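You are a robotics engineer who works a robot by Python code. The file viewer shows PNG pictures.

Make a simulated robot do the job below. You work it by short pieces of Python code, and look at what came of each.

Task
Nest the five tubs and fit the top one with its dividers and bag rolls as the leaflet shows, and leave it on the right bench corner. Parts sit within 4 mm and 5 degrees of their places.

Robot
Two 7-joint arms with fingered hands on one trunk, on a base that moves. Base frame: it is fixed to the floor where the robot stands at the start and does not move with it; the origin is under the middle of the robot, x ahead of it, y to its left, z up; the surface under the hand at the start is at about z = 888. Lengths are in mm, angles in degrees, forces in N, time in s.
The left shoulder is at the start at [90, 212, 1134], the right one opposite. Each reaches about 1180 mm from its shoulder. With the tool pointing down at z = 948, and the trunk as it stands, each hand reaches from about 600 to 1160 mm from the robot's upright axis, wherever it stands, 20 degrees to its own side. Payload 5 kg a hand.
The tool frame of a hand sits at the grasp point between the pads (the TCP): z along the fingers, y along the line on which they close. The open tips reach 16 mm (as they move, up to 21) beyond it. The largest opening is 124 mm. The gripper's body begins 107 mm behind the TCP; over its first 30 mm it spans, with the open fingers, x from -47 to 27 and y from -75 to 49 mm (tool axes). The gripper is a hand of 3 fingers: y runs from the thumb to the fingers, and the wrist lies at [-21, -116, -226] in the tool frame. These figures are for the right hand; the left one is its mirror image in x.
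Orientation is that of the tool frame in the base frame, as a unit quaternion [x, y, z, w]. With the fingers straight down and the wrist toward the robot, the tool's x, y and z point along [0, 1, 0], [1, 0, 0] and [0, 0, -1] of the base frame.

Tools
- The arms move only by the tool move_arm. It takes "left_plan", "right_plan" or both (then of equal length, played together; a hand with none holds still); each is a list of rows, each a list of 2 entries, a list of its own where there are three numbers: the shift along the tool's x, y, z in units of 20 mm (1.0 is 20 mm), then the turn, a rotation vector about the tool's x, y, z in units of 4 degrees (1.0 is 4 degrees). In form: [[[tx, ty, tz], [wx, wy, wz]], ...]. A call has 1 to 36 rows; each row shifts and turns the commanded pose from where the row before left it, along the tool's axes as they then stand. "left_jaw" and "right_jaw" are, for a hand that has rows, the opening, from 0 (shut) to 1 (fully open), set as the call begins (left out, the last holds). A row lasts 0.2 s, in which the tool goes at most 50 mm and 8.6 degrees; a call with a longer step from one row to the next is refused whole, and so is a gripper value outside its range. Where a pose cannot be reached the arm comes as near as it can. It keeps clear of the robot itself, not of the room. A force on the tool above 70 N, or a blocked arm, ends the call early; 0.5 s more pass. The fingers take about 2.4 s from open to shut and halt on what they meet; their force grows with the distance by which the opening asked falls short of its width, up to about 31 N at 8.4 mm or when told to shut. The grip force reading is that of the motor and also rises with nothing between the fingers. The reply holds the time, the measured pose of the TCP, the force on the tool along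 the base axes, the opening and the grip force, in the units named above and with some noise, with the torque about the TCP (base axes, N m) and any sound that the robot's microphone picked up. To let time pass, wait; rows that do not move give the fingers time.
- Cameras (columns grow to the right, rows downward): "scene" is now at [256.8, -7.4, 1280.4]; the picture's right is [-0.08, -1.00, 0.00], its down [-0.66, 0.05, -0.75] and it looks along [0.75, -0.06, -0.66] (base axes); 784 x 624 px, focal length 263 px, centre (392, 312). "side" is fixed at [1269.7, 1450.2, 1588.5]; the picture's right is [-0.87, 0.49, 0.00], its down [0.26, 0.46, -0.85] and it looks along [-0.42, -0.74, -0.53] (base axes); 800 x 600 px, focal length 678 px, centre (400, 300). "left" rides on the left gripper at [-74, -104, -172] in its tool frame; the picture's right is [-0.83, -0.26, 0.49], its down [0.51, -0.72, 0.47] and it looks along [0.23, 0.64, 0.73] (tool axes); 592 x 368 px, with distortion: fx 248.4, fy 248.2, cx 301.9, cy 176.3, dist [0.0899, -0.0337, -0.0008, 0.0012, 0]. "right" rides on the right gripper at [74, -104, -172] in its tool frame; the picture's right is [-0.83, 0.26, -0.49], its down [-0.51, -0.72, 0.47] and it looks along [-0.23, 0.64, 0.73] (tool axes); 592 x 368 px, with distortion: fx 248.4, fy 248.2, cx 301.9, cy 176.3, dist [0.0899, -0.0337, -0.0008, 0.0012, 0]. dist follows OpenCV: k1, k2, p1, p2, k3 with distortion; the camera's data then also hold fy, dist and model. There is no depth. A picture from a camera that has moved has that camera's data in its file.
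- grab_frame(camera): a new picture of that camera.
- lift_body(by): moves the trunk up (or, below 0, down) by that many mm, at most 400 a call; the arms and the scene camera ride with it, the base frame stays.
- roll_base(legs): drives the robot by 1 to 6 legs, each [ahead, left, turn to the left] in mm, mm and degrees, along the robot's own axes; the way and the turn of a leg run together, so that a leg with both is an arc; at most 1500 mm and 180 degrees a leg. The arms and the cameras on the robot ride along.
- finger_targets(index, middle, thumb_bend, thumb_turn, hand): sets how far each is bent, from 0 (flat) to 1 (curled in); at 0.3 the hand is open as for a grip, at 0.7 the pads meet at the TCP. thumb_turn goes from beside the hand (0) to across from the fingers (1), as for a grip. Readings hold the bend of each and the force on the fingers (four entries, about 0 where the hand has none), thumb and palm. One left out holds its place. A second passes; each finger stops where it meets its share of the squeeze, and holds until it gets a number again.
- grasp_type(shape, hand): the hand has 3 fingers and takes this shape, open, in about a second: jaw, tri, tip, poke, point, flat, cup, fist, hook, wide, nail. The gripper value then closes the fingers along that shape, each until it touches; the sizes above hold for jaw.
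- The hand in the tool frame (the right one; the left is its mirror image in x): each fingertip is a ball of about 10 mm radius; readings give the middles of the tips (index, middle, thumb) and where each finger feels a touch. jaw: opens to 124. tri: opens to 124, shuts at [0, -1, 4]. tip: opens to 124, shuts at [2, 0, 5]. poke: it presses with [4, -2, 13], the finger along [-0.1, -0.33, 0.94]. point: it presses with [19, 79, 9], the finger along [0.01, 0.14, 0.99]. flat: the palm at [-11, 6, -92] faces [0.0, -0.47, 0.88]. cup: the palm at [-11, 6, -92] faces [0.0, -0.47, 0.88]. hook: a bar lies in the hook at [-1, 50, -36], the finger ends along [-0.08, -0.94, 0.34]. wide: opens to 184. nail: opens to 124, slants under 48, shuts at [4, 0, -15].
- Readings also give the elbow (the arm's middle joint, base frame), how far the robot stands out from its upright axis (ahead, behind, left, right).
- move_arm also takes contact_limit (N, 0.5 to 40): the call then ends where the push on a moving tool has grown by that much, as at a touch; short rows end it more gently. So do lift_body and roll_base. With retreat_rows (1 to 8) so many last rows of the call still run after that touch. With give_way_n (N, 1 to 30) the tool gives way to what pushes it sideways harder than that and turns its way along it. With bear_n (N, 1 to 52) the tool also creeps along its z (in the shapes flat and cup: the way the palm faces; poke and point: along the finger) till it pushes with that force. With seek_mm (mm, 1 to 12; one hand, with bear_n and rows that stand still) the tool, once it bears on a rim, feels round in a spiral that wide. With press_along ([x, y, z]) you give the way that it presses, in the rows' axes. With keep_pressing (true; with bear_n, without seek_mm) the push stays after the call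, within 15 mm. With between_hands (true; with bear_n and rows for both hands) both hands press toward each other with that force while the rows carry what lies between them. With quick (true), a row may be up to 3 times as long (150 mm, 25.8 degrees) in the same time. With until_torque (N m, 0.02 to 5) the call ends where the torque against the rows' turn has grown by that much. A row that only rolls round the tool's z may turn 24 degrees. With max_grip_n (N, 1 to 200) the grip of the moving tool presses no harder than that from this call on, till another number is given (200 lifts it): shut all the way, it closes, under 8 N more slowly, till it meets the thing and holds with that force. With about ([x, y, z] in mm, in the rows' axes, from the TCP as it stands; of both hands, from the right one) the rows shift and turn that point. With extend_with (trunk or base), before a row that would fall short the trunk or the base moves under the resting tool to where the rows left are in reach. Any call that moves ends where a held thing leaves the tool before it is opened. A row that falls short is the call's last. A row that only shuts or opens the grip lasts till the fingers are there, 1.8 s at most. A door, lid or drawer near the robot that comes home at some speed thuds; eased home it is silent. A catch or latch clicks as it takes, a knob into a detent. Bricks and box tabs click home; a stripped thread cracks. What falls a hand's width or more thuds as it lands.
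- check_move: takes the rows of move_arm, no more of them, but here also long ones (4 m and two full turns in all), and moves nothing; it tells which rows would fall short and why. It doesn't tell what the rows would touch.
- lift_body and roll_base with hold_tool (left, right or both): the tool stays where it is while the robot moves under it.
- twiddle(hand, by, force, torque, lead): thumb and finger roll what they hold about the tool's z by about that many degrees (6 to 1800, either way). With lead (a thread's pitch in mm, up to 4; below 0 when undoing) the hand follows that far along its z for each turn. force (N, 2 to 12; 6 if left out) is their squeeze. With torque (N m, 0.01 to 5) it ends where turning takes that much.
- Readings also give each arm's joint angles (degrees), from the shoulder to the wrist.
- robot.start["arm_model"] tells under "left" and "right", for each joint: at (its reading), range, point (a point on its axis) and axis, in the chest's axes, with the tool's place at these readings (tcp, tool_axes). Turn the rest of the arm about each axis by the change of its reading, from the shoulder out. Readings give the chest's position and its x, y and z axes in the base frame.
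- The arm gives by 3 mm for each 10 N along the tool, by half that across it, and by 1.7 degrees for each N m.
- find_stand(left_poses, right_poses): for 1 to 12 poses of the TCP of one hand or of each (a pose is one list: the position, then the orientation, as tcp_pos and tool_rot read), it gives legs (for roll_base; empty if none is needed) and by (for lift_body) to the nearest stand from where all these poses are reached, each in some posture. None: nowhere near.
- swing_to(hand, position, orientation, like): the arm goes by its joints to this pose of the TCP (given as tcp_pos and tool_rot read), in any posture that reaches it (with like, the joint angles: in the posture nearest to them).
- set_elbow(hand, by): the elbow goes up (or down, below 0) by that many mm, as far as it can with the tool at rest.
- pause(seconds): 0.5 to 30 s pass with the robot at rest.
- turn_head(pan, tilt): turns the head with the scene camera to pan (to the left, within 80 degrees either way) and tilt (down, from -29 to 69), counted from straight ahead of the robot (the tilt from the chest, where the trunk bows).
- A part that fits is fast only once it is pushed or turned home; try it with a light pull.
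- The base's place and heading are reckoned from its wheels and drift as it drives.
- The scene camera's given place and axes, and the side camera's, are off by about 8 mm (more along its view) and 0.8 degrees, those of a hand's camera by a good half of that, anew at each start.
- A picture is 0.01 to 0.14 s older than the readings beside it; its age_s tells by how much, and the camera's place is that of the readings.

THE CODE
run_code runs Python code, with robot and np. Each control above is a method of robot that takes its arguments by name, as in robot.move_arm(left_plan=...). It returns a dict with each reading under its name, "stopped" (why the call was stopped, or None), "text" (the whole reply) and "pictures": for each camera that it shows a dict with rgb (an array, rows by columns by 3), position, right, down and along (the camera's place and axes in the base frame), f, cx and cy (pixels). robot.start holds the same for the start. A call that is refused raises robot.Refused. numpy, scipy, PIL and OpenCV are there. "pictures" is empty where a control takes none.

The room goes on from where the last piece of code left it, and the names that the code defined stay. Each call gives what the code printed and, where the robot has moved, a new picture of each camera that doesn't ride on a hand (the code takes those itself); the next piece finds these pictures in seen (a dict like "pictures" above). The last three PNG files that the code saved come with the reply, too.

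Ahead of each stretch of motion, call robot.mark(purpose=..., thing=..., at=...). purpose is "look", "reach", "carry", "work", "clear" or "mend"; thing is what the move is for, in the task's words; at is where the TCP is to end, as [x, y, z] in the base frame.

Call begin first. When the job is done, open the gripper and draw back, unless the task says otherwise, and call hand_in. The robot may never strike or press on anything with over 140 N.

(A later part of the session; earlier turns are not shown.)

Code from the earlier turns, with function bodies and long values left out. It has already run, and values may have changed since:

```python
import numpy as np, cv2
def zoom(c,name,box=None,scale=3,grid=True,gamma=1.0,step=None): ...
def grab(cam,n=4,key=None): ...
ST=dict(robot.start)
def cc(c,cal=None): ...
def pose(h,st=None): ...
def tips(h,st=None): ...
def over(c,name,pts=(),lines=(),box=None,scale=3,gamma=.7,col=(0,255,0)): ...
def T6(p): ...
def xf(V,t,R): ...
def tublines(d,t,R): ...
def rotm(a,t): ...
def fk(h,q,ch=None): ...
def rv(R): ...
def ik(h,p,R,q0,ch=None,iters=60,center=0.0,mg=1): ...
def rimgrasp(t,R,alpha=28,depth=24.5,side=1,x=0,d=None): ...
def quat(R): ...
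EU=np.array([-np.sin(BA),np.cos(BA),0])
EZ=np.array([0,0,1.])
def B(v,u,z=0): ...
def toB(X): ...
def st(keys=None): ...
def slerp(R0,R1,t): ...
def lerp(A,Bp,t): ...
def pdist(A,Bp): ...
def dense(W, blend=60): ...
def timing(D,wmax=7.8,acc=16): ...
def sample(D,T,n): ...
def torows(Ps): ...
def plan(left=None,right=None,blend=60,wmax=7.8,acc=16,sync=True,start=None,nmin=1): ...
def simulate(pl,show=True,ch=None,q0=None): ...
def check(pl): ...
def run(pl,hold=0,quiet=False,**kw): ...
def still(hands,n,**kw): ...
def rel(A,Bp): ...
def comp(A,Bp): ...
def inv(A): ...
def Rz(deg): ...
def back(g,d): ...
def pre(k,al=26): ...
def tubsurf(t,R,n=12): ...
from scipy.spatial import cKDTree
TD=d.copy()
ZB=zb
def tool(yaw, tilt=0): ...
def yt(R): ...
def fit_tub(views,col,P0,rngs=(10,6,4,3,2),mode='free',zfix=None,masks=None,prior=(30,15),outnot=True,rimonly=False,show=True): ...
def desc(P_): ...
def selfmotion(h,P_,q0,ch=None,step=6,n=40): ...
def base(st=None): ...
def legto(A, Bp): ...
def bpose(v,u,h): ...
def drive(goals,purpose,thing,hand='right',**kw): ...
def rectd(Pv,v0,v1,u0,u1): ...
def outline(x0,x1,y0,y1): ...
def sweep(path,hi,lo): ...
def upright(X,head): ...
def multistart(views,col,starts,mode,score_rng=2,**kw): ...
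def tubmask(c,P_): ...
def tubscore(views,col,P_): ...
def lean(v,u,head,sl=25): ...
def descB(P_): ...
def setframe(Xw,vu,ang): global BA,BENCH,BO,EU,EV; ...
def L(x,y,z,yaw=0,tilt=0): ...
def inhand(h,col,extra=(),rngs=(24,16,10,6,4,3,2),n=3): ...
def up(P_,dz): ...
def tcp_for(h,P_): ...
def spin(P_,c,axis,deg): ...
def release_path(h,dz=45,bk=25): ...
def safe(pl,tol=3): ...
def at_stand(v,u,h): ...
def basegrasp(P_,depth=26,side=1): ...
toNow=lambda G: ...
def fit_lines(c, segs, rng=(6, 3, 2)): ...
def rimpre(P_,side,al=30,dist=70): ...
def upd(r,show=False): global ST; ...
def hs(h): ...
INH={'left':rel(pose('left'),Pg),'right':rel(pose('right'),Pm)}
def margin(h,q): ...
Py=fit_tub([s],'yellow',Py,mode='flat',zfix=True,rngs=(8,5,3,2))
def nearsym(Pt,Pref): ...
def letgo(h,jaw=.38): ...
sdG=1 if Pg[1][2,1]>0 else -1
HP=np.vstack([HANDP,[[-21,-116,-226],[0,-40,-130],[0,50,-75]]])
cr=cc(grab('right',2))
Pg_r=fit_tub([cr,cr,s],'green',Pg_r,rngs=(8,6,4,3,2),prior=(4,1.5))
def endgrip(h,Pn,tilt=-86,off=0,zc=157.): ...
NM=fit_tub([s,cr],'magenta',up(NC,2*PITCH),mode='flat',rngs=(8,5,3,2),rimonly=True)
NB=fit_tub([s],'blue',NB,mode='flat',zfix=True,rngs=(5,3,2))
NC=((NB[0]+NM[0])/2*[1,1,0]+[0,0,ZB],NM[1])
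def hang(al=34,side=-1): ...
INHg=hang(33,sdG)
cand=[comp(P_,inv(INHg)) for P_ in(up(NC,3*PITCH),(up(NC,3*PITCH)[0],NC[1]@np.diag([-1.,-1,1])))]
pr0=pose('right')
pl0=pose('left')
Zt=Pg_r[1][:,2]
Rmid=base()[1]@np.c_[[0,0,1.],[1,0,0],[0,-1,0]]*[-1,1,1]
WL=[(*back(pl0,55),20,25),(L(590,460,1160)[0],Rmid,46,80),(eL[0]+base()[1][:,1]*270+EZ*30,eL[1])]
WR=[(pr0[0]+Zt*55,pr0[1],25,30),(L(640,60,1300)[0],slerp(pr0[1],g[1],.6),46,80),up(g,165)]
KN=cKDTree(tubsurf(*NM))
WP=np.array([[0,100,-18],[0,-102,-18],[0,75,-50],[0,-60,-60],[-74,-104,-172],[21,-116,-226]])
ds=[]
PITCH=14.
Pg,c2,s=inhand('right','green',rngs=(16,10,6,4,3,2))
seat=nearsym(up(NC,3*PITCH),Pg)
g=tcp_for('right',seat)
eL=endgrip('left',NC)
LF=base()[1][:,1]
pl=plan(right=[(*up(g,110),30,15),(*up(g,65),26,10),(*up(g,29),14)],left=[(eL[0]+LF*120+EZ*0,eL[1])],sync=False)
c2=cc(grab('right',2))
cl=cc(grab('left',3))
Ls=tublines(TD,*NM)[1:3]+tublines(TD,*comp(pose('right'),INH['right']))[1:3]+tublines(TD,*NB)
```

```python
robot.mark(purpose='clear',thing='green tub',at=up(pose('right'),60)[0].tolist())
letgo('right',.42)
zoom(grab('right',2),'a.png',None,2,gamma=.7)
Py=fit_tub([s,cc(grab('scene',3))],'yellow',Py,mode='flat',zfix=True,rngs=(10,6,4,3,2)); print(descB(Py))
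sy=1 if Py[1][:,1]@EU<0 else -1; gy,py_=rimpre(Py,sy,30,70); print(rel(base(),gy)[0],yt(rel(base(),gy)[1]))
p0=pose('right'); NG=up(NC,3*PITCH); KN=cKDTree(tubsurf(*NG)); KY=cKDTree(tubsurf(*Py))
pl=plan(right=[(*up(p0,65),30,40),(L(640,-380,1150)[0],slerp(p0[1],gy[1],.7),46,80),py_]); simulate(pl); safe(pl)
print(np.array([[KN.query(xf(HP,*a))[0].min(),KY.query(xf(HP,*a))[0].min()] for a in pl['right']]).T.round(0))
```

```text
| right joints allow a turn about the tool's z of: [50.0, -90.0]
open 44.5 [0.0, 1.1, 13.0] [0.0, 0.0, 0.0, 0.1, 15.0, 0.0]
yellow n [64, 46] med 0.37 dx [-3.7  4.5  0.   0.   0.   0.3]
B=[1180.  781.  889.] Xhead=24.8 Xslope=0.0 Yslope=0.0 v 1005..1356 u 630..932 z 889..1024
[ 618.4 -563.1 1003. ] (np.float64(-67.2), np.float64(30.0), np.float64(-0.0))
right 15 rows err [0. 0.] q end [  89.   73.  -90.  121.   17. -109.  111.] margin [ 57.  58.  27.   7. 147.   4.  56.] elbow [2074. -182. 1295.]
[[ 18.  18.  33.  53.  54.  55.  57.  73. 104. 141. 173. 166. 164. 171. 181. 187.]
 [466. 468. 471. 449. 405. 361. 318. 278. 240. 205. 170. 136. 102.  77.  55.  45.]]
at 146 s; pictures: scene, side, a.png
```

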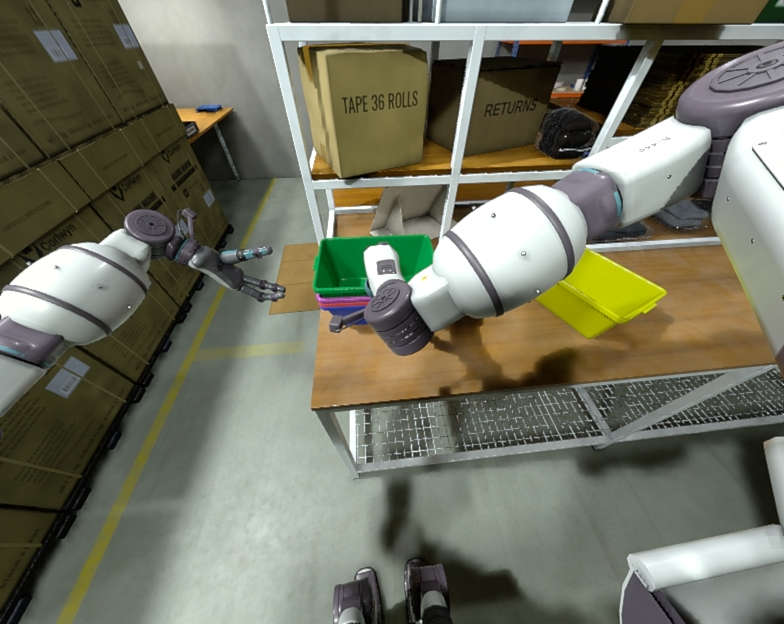

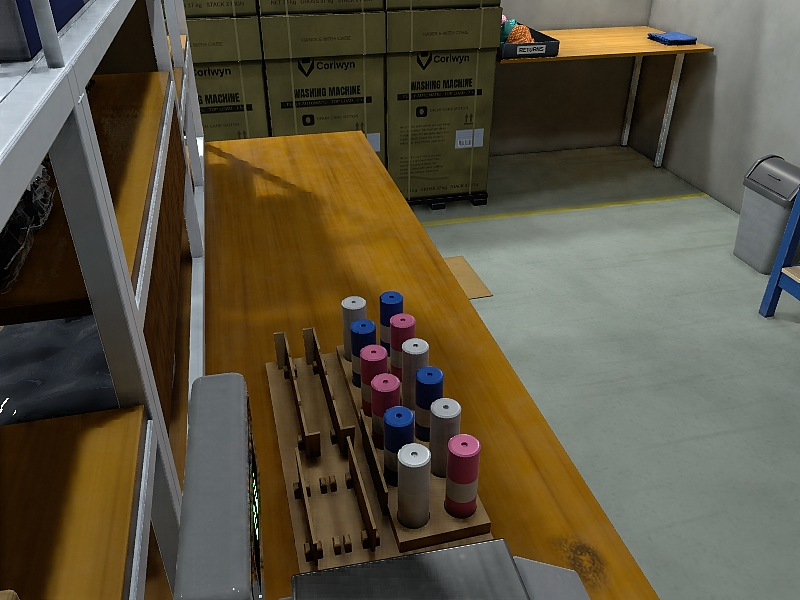

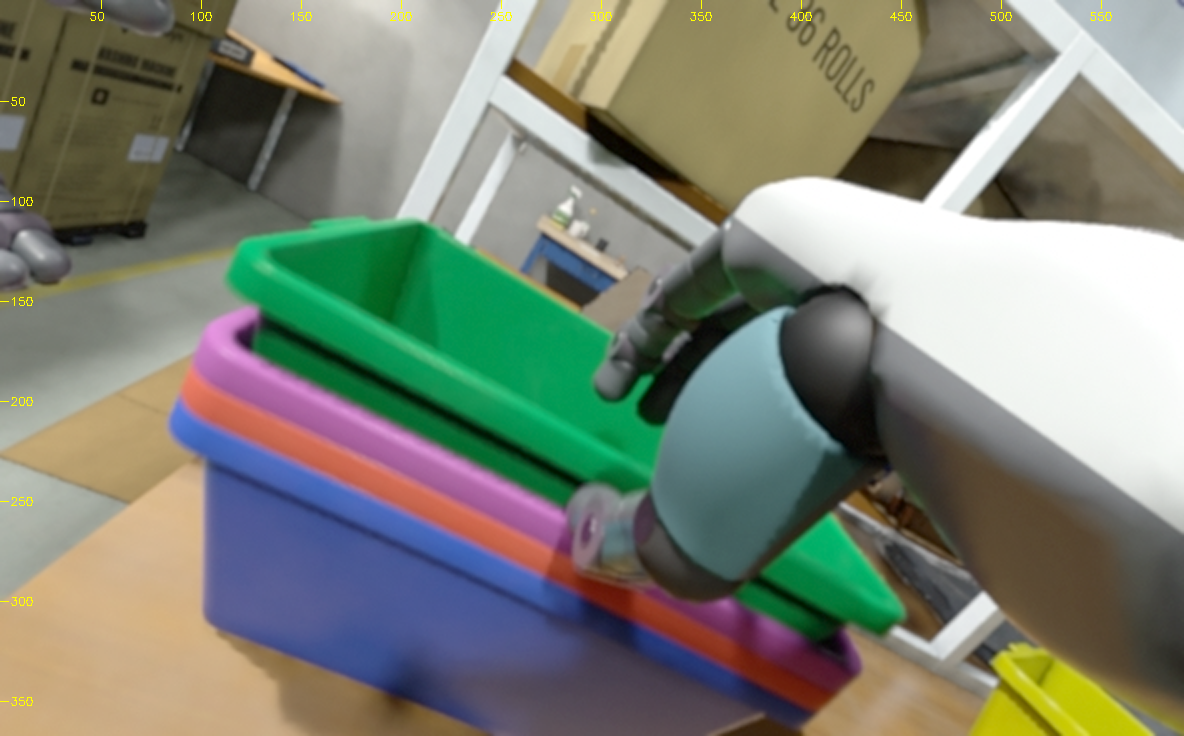

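```python
hs('right'); c2=cc(grab('right',3)); cl=cc(grab('left',3)); s=cc(grab('scene',3))
NB2=fit_tub([c2,cl,s],'blue',NB,rngs=(16,10,6,4,3,2)); print(descB(NB2),descB(NB))
G2=fit_tub([c2,cl,s],'green',up(NB2,3*PITCH+15),rngs=(16,10,6,4,3,2),rimonly=True); print(descB(G2))
print(xf(tips('right'),*inv(NB2)).round(0),xf(tips('right'),*inv(G2)).round(0))
Ls=tublines(TD,*NB2)+tublines(TD,*G2)[1:3]
over(c2,'b.png',tips('right'),lines=Ls,scale=2,col=(255,255,255));over(cl,'a.png',tips('right'),lines=Ls,box=(230,130,520,368),scale=4,col=(255,255,255))
```

```text
right w 44.5 g 0.1 ff [0.0, 0.0, 0.0, 0.1, 15.0, 0.0] tips [[8.8, 30.0, 5.3], [-15.0, 31.0, 4.1], [0.5, -26.7, 1.2]] touch [None, None, [5.6, -27.7, 12.7]] F [0.0, 1.1, 13.0] M [-0.12, -0.1, 0.01]
blue n [54, 64, 5] med 0.24 dx [ 8.2 -4.5  5.5 -0.   6.1  1.4]
B=[1126.  178.  895.] Xhead=-90.6 Xslope=1.8 Yslope=-5.9 v 1036..1243 u 28..336 z 885..1043 B=[1127.  183.  889.] Xhead=-92.2 Xslope=0.0 Yslope=0.0 v 1020..1234 u 28..339 z 889..1024
green n [122, 60, 65] med 0.47 dx [ 5.9 -2.3 -0.2  0.1 -4.  -0.5]
B=[1139.  180.  952.] Xhead=-91.2 Xslope=0.5 Yslope=-2.1 v 1039..1249 u 26..335 z 948..1091
[[ 13.  47. 199.]
 [-11.  47. 201.]
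 [  4.  98. 175.]] [[  9.  50. 139.]
 [-15.  49. 141.]
 [  0.  99. 111.]]
at 146 s; pictures: b.png, a.png
```

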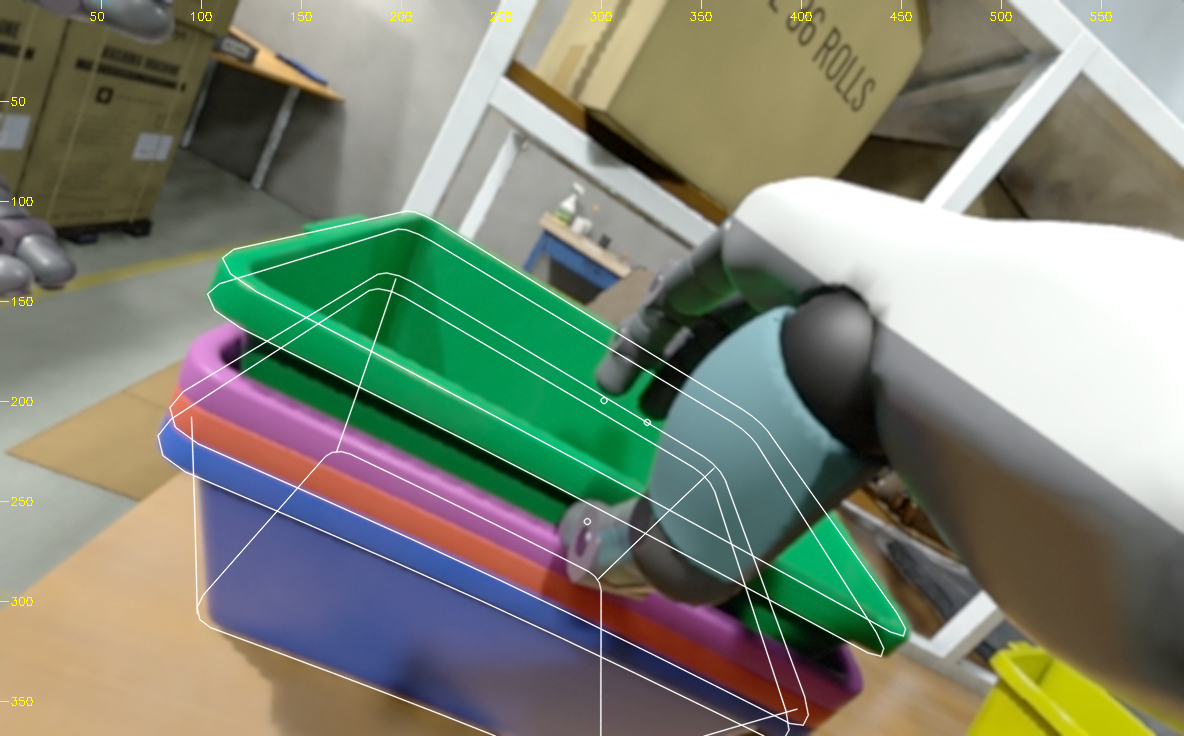

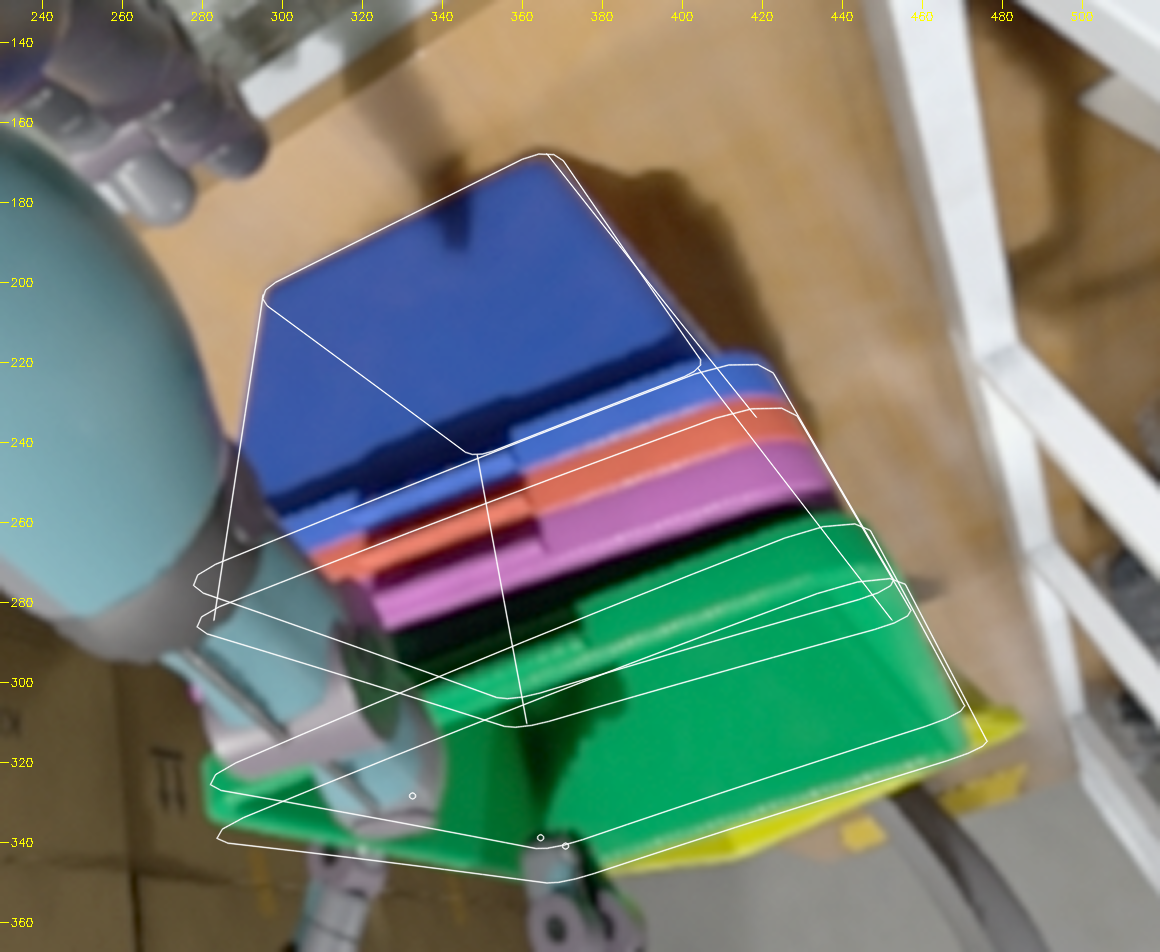

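```python
p0=pose('right'); FW=base()[1][:,0]
robot.mark(purpose='mend',thing='green tub',at=(p0[0]+EZ*14-FW*20).tolist())
Ps=[p0]+[(p0[0]+EZ*z-FW*x,p0[1]) for z,x in[(3,0),(6,0),(9,0),(12,1),(13,5),(14,10),(14,15),(15,20)]]
r=run({'right':Ps},hold=2); hs('right')
c2=cc(grab('right',2)); cl=cc(grab('left',2))
zoom(c2,'b.png',None,2,gamma=.7);zoom(cl,'a.png',(230,130,520,368),4,gamma=.7)
```

```text
| right joints allow a turn about the tool's z of: [50.0, -90.0]
right off [-0.6  1.6 -3.8] ang 0.3
right w 53.1 g 0.0 ff [0.0, 0.0, 0.0, 0.0, 0.0, 0.1] tips [[9.0, 35.3, 5.4], [-14.3, 35.3, 5.0], [-0.1, -37.1, 2.9]] touch None F [-0.6, 0.7, 0.2] M [-0.02, 0.0, 0.03]
at 148 s; pictures: scene, side, b.png, a.png
```

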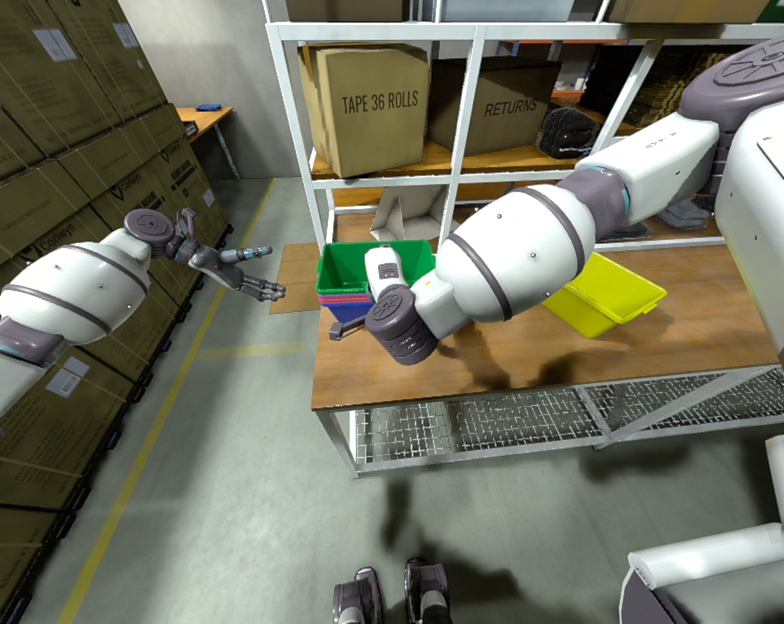

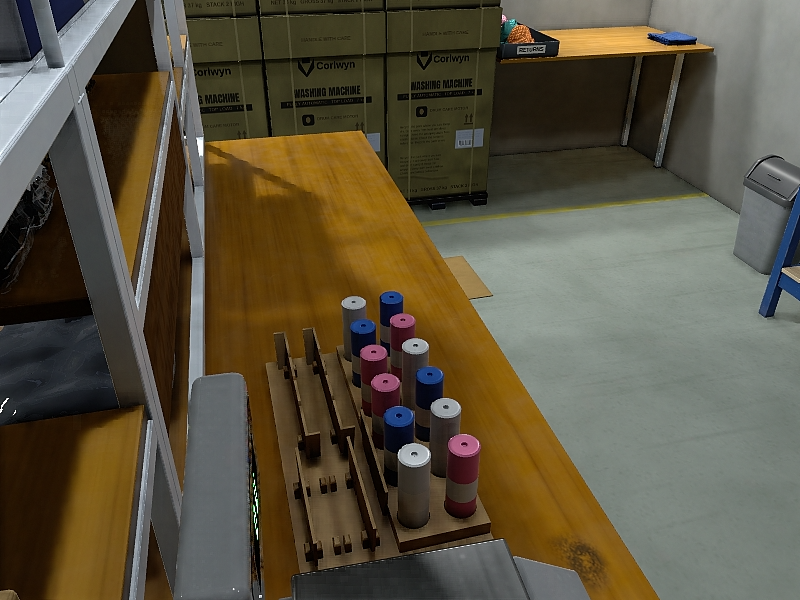

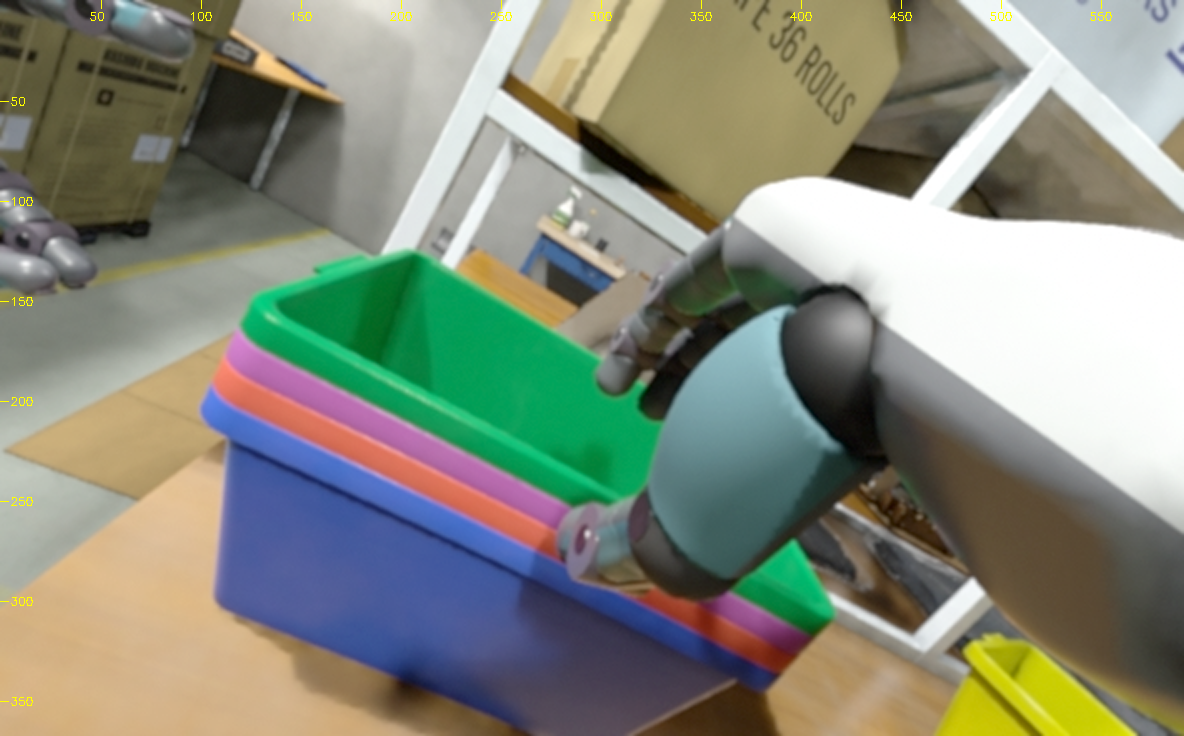

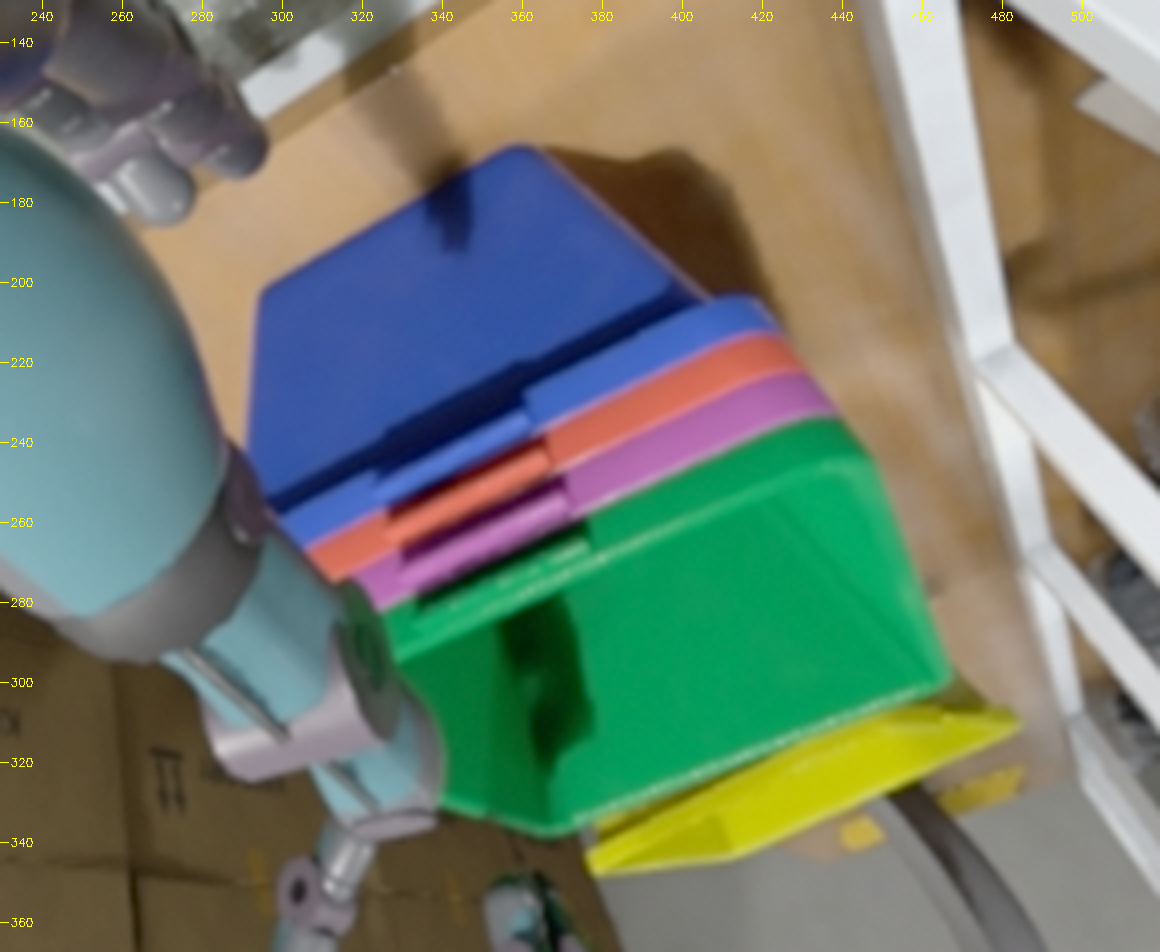

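```python
p0=pose('right')
pl=plan(right=[(*up(p0,60),30,40),(L(635,-380,1160)[0],slerp(p0[1],gy[1],.7),46,80),py_]); safe(pl)
robot.mark(purpose='reach',thing='yellow tub',at=gy[0].tolist())
r=run(pl,hold=1); st()
c2=cc(grab('right',3)); s=cc(grab('scene',4)); cl=cc(grab('left',3))
Py=fit_tub([c2,s],'yellow',Py,mode='flat',zfix=True,rngs=(8,6,4,3,2)); print(descB(Py))
NB=fit_tub([s,cl],'blue',NB,mode='flat',zfix=True,rngs=(8,5,3,2)); NG=fit_tub([s,cl],'green',up(NB,3*PITCH),mode='flat',rngs=(6,4,3,2),rimonly=True); print(descB(NB),descB(NG))
over(c2,'b.png',tips('right'),lines=tublines(TD,*Py),scale=2,col=(255,255,255)); over(s,'a.png',lines=tublines(TD,*NB)+tublines(TD,*NG)[1:3]+tublines(TD,*Py),box=(280,200,700,380),scale=3,col=(255,255,255))
```

```text
| right joints allow a turn about the tool's z of: [50.0, -290.0]
right off [ 0.  -1.6  1.6] ang 0.3
left: p=[1343.2, -916.6, 1045.6] F=[-0.1, 0.6, -0.2] M=[-0.01, 0.0, -0.01] w=117.3 g=0.1 ff=[0.1, 0.0, 0.0, 0.0, 0.1, 0.1] q=[66.5, 48.7, -47.3, 78.6, 110.8, -82.7, 104.2]
right: p=[1644.1, -201.3, 1072.2] F=[0.4, -0.6, -0.5] M=[0.0, 0.03, -0.01] w=53.2 g=0.1 ff=[0.1, 0.0, 0.0, 0.0, 0.0, 0.1] q=[122.9, 69.8, -128.6, 121.7, 26.1, -104.7, 122.2]
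t=151.5 base=[2116.9, -869.6, 167.0] chest=[2104.0, -866.1, 1346.4] pitch=15.3 travel=[-525.0, 39.0] out=[848.0, 260.0, 646.0, 742.0]
yellow n [128, 58] med 0.42 dx [ 0.5  0.6  0.   0.   0.  -0.7]
B=[1181.  782.  889.] Xhead=24.1 Xslope=0.0 Yslope=0.0 v 1005..1356 u 632..932 z 889..1024
blue n [44, 67] med 0.36 dx [ 3.  -1.8  0.   0.   0.   0.8]
green n [92, 95] med 0.48 dx [ 3.8 -0.9 -2.2  0.   0.  -1.2]
B=[1130.  182.  889.] Xhead=-91.4 Xslope=0.0 Yslope=0.0 v 1025..1236 u 28..337 z 889..1024 B=[1134.  183.  929.] Xhead=-92.6 Xslope=0.0 Yslope=0.0 v 1026..1243 u 26..339 z 929..1063
at 151 s; pictures: scene, side, b.png, a.png
```

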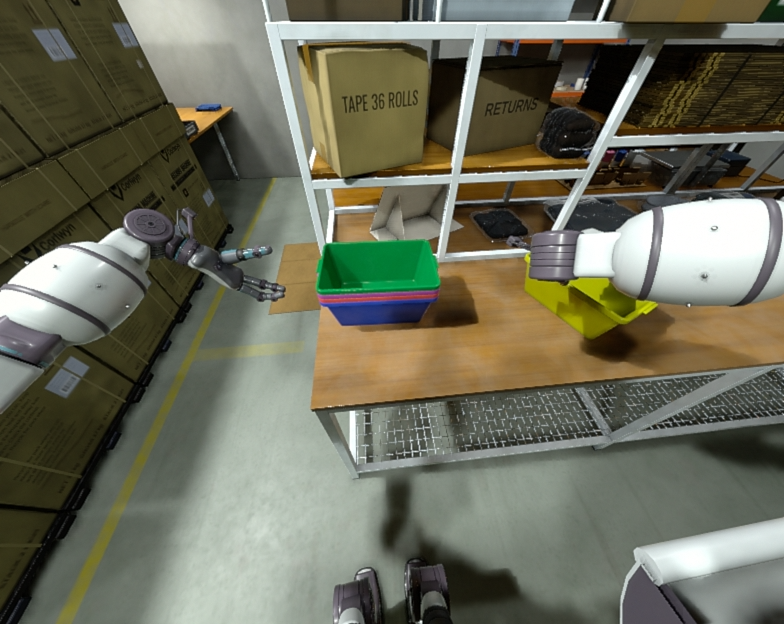

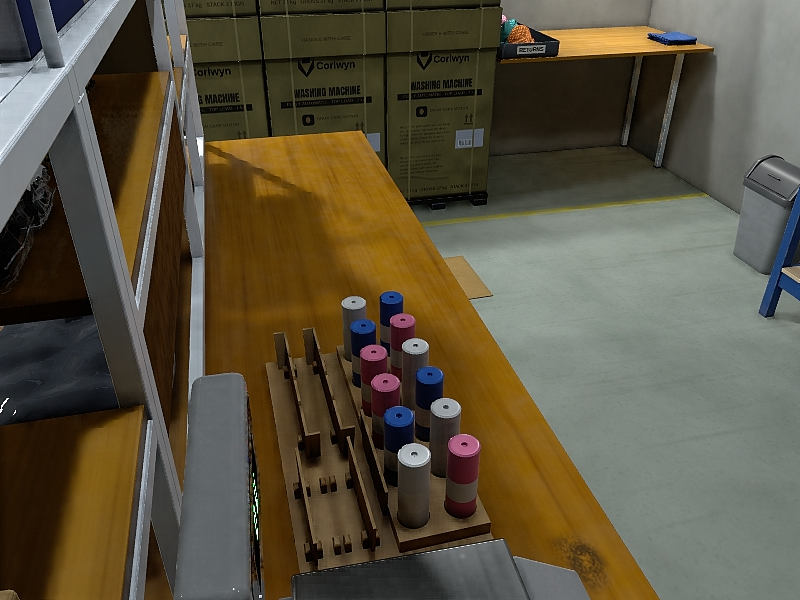

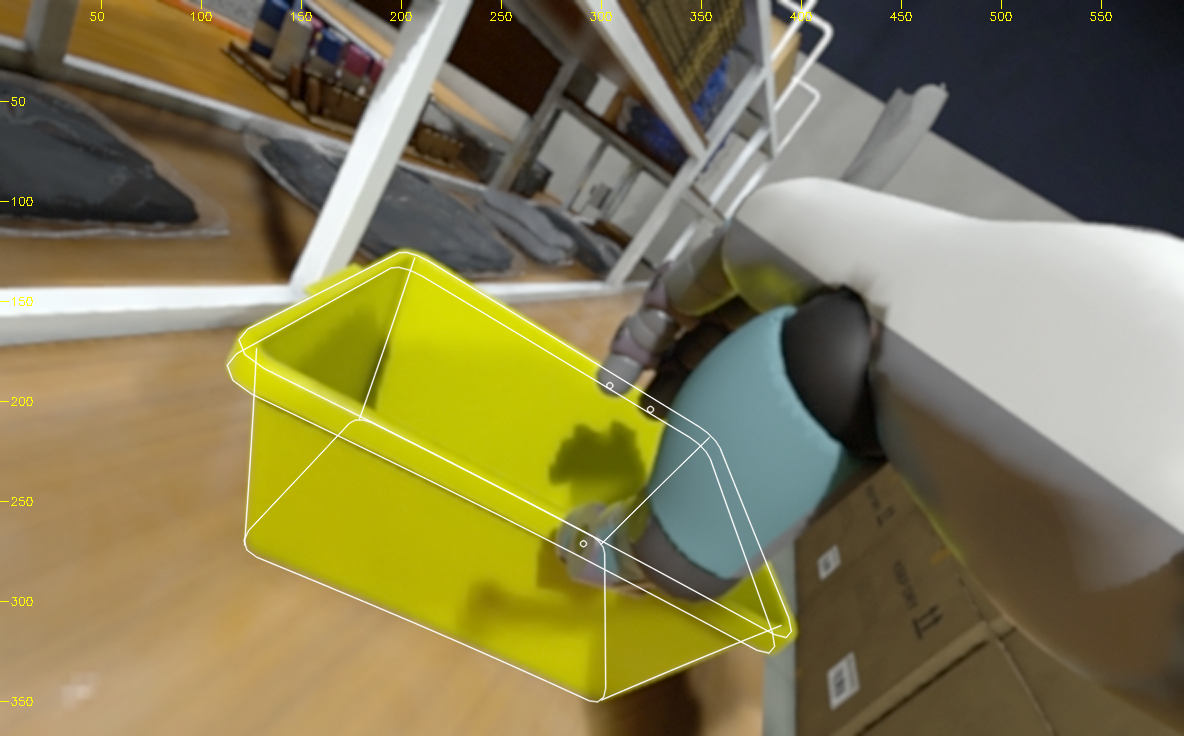

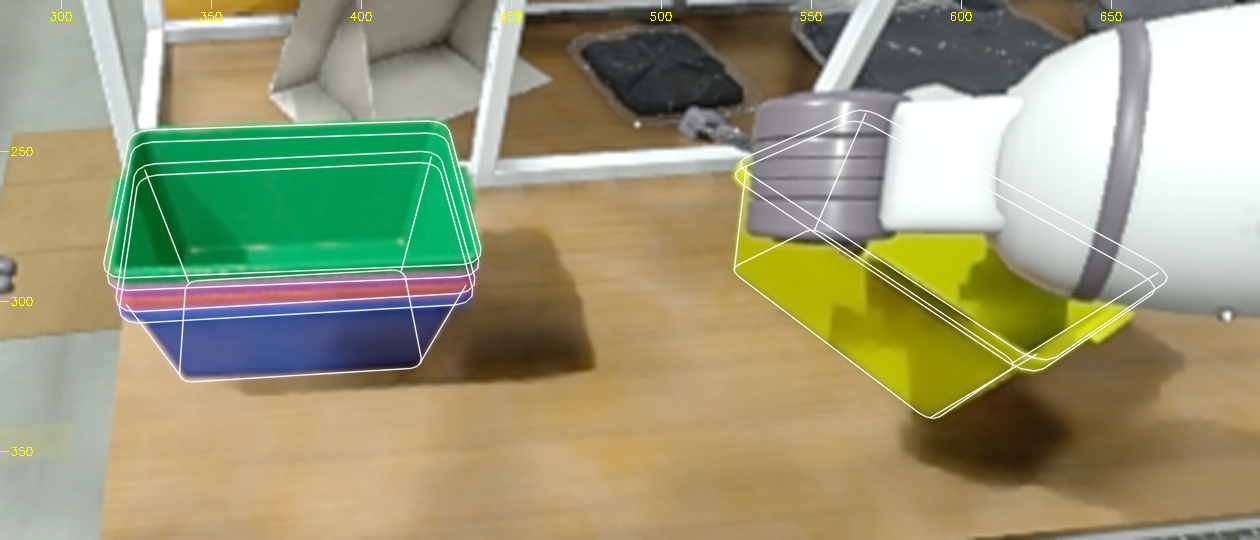

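```python
gy,_=rimpre(Py,sy,30,70)
pl=plan(right=[(*gy,22)]); safe(pl); r=run(pl)
r=still(['right'],2,right_jaw=0); hs('right'); assert ST['right_grip_force']>25 and ST['right_finger forces'][4]>20
NC=((NB[0]+NG[0])/2*[1,1,0]+[0,0,ZB],slerp(NB[1],NG[1],.5))
INH['right']=hang(35,sy)
cand=[comp(P_,inv(INH['right'])) for P_ in(up(NC,4*PITCH),(up(NC,4*PITCH)[0],NC[1]@np.diag([-1.,-1,1])))]
g=max(cand,key=lambda G:G[1][:,1]@base()[1][:,0]); p0=pose('right')
R1=rotm(p0[1][:,0],np.radians(-5))@p0[1]
pl=plan(right=[(p0[0]+EZ*70,R1,25,30),(L(640,-400,1220)[0],slerp(R1,g[1],.45),46,90),up(g,160)],wmax=7); safe(pl)
KN=cKDTree(tubsurf(*NG)); ds=np.array([[KN.query(tubsurf(*comp(a,INH['right'])))[0].min(),toB(tubsurf(*comp(a,INH['right'])))[:,0].min()] for a in pl['right']]); print(ds.T.round(0)); assert ds[:,0].min()>30 and ds[:,1].min()>960
robot.mark(purpose='carry',thing='yellow tub',at=up(g,33)[0].tolist())
r=run(pl,hold=1); hs('right')
Py,c2,s=inhand('right','yellow',extra=[cc(grab('left',2))],rngs=(16,10,6,4,3,2))
over(c2,'b.png',lines=tublines(TD,*NG)[1:3]+tublines(TD,*Py),scale=2,col=(255,255,255))
```

```text
| right joints allow a turn about the tool's z of: [50.0, -290.0]
right off [-0.6  2.6 -2. ] ang 0.2
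| right joints allow a turn about the tool's z of: [50.0, -290.0]
right w 0.0 g 31.0 ff [19.4, 6.8, 0.0, 0.1, 26.4, 0.1] tips [[7.3, 3.5, 4.9], [-14.5, 7.5, 3.3], [-0.1, -12.4, 2.7]] touch [[6.4, -2.2, 2.6], [-15.7, 0.6, 1.0], [0.1, -4.5, 4.7]] F [0.1, 0.1, 0.1] M [-0.19, 0.07, -0.01]
[[ 300.  299.  298.  291.  260.  223.  195.  159.  117.   74.   44.   42.   42.   42.   42.   42.   44.   47.]
 [1004. 1004. 1004. 1003.  993.  982.  974.  968.  966.  967.  971.  978.  986.  995. 1005. 1015. 1022. 1026.]]
| right joints allow a turn about the tool's z of: [60.0, -90.0]
right off [ 0.9 -3.7 -1.8] ang 0.4
right w 0.0 g 30.5 ff [19.6, 8.6, 0.1, 0.0, 28.8, 0.0] tips [[8.1, 3.9, 3.9], [-14.9, 7.0, 4.0], [-0.1, -12.4, 2.7]] touch [[6.5, -2.3, 2.3], [-15.8, 1.2, 1.6], [0.4, -4.8, 5.0]] F [-0.7, 0.2, -2.3] M [-0.07, -0.21, -0.01]
yellow n [136, 29, 26] med 0.34 dx [ 1.  -7.5  7.5  2.8  1.4  5.7]
B=[1134.  177. 1111.] Xhead=93.5 Xslope=2.7 Yslope=2.0 v 1028..1249 u 13..329 z 1103..1255 | tips [[-9.0, -84.0, 108.0], [14.0, -84.0, 109.0], [-3.0, -99.0, 100.0]]
at 160 s; pictures: scene, side, b.png
```

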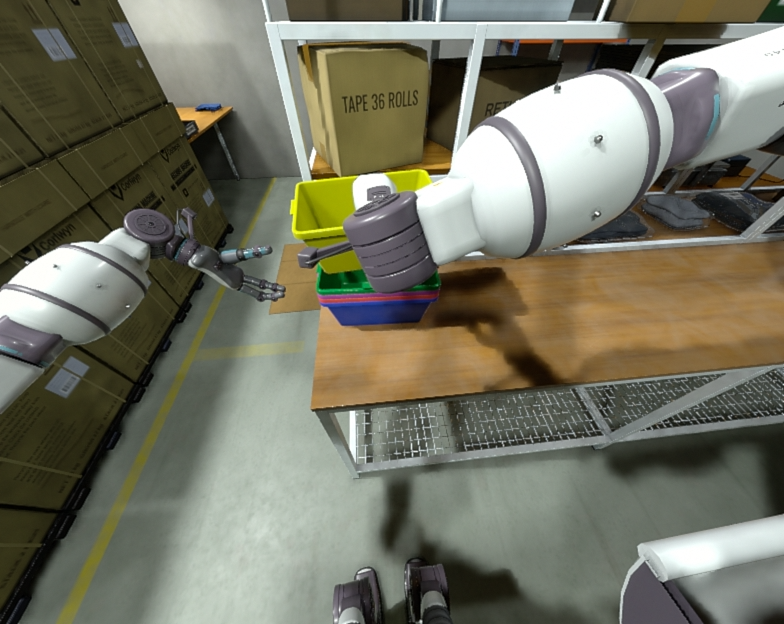

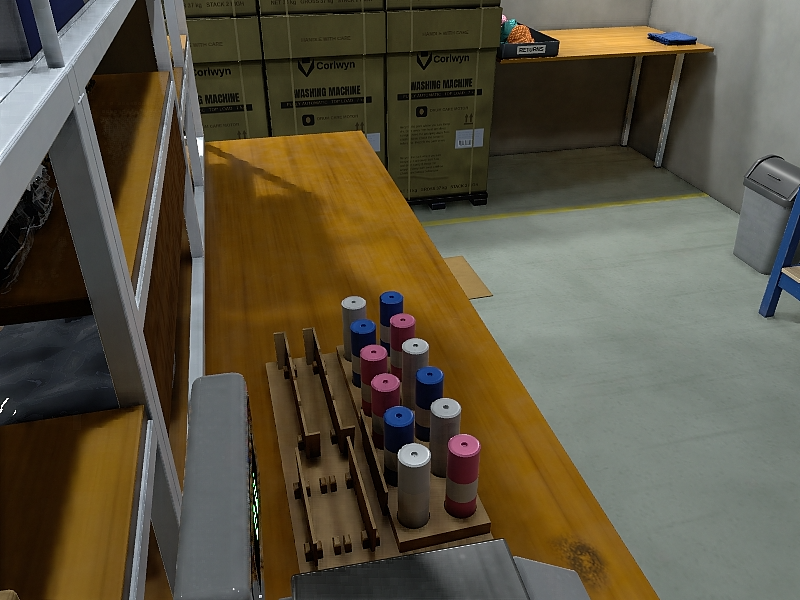

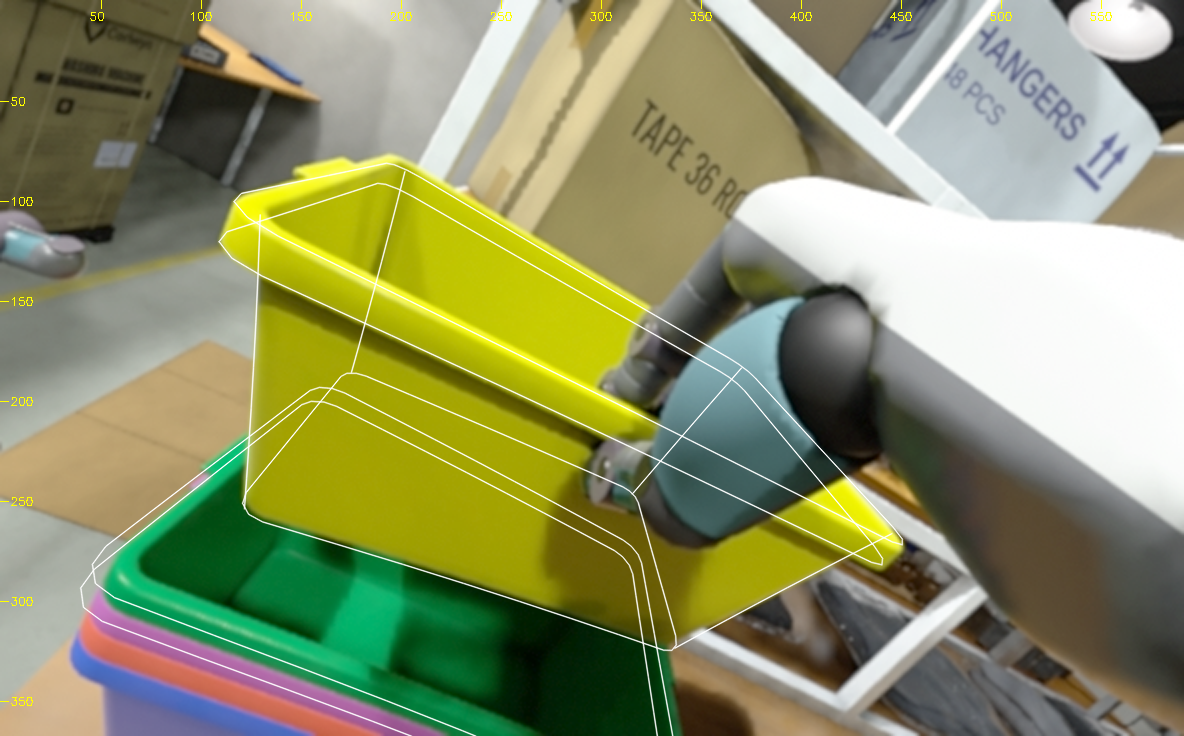

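```python
NG2=fit_tub([c2,s],'green',NG,mode='flat',zfix=True,rngs=(8,6,4,3,2),rimonly=True,prior=(4,1)); print(descB(NG2))
NC=((NG2[0]*.6+NC[0]*.4)*[1,1,0]+[0,0,ZB],slerp(NC[1],NG2[1],.5))
seat=nearsym(up(NC,4*PITCH),Py); g=tcp_for('right',seat)
pl=plan(right=[(*up(g,115),25,15),(*up(g,68),26,10),(*up(g,36),14)]); safe(pl)
r=run(pl); hs('right')
c2=cc(grab('right',2,'Ry')); over(c2,'a.png',lines=tublines(TD,*NG2)[1:3]+tublines(TD,*comp(pose('right'),INH['right']))[1:3],scale=2,col=(255,255,255))
print('thumb over green rim',xf(tips('right'),*inv(NG2))[2]-[0,0,TD[4]])
```

```text
green n [68, 40] med 0.21 dx [-4.5  5.8 -0.   0.   0.   0.4]
B=[1129.  187.  929.] Xhead=-92.2 Xslope=0.0 Yslope=0.0 v 1021..1236 u 31..343 z 929..1063
| right joints allow a turn about the tool's z of: [50.0, -90.0]
right off [-1.4  1.6  1. ] ang 0.3
right w 0.0 g 31.0 ff [20.0, 8.3, 0.1, 0.1, 28.8, 0.0] tips [[7.4, 3.7, 5.0], [-14.9, 7.0, 4.0], [-0.1, -12.4, 2.7]] touch [[8.0, -2.3, 2.0], [-15.3, 0.5, -0.3], [0.9, -4.9, 4.7]] F [-0.2, 0.2, -1.4] M [-0.07, -0.2, 0.0]
thumb over green rim [ 3.1 98.8 19.2]
at 162 s; pictures: scene, side, a.png
```

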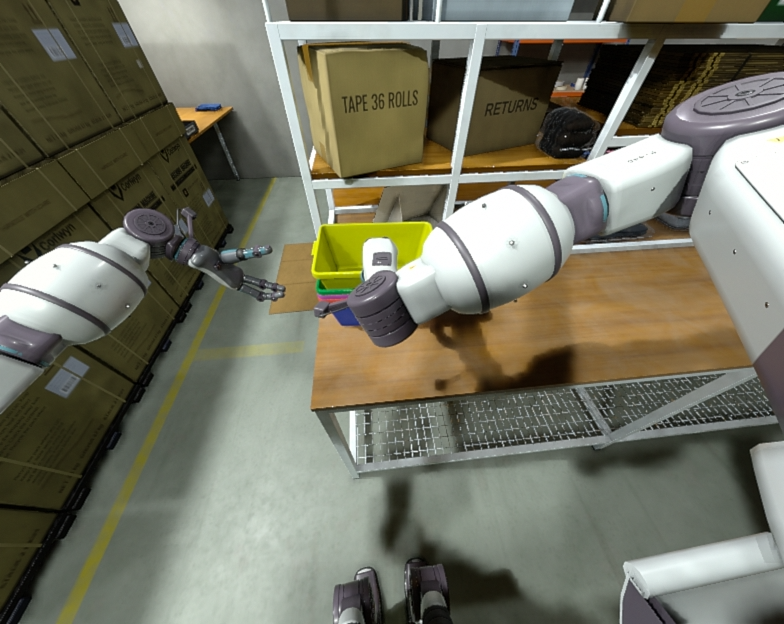

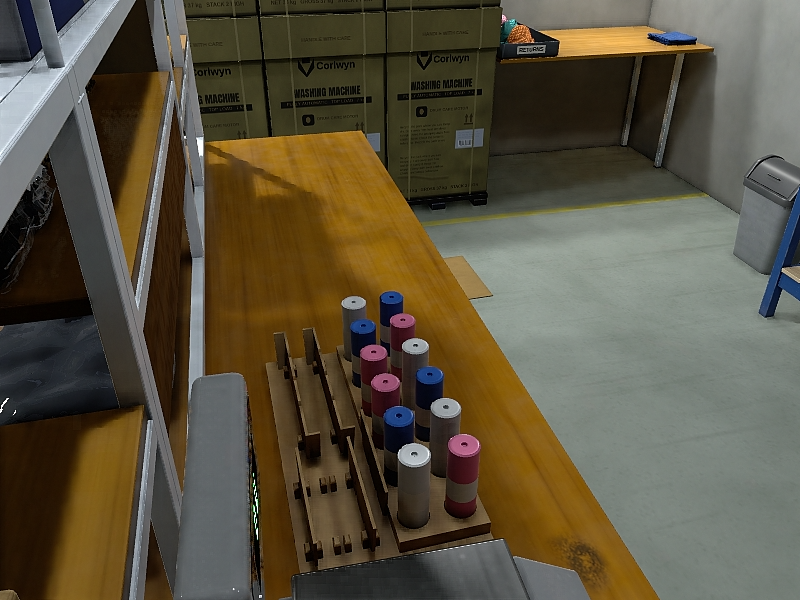

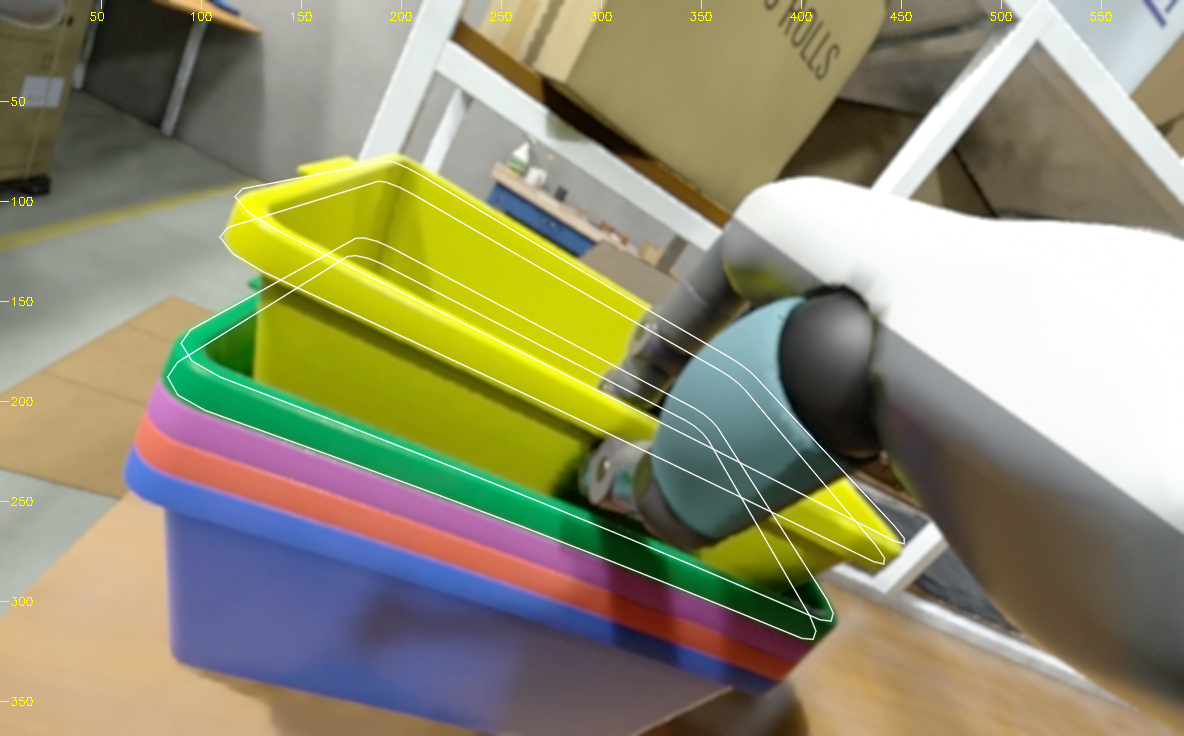

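```python
p0=pose('right'); robot.mark(purpose='clear',thing='yellow tub',at=up(p0,60)[0].tolist())
Ps=[p0]+[(p0[0]+EZ*z-FW*x,p0[1]) for z,x in[(0,0),(0,1),(1,4),(3,7),(6,10)]]
r=run({'right':Ps},right_jaw=.42,quiet=True); hs('right'); zoom(grab('right',2),'a.png',None,2,gamma=.7)
assert max(ST['right_finger forces'])<1.5
eR=endgrip('right',NC); p0=pose('right'); NY=up(NC,4*PITCH); KN=cKDTree(np.vstack([tubsurf(*NY),tubsurf(*NC)]))
pl=plan(right=[(*up(p0,65),30,40),(L(660,-330,1170)[0],slerp(p0[1],eR[1],.55),46,90),(eR[0]-LF*110,eR[1])]); simulate(pl); safe(pl)
OP=np.array([[0,72,5],[0,-72,3],[0,80,-30],[74,-104,-172],[-21,-116,-226],[0,50,-75]])
print(np.array([[KN.query(xf(OP,*a))[0].min(),xf(OP,*a)[:,2].min()] for a in pl['right']]).T.round(0))
```

```text
| right joints allow a turn about the tool's z of: [50.0, -90.0]
right w 52.8 g 0.0 ff [0.0, 0.0, 0.0, 0.0, 0.0, 0.0] tips [[7.9, 35.0, 5.0], [-15.0, 34.8, 5.1], [-0.2, -36.2, 1.8]] touch None F [1.0, -0.8, -0.3] M [0.0, 0.04, 0.02]
right 21 rows err [0. 0.] q end [ 75.  63. -67.  82. 126. -71.  99.] margin [58. 58. 34.  8. 38. 14. 56.] elbow [2013. -206. 1230.]
[[  56.   55.   58.   70.   74.   77.   82.   87.   92.  102.  112.  121.  127.  131.  132.  129.  125.  119.  115.  112.  111.  110.]
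 [1056. 1070. 1098. 1125. 1134. 1142. 1151. 1160. 1158. 1150. 1140. 1128. 1113. 1097. 1079. 1060. 1041. 1022. 1004.  985.  974.  969.]]
at 165 s; pictures: scene, side, a.png
```

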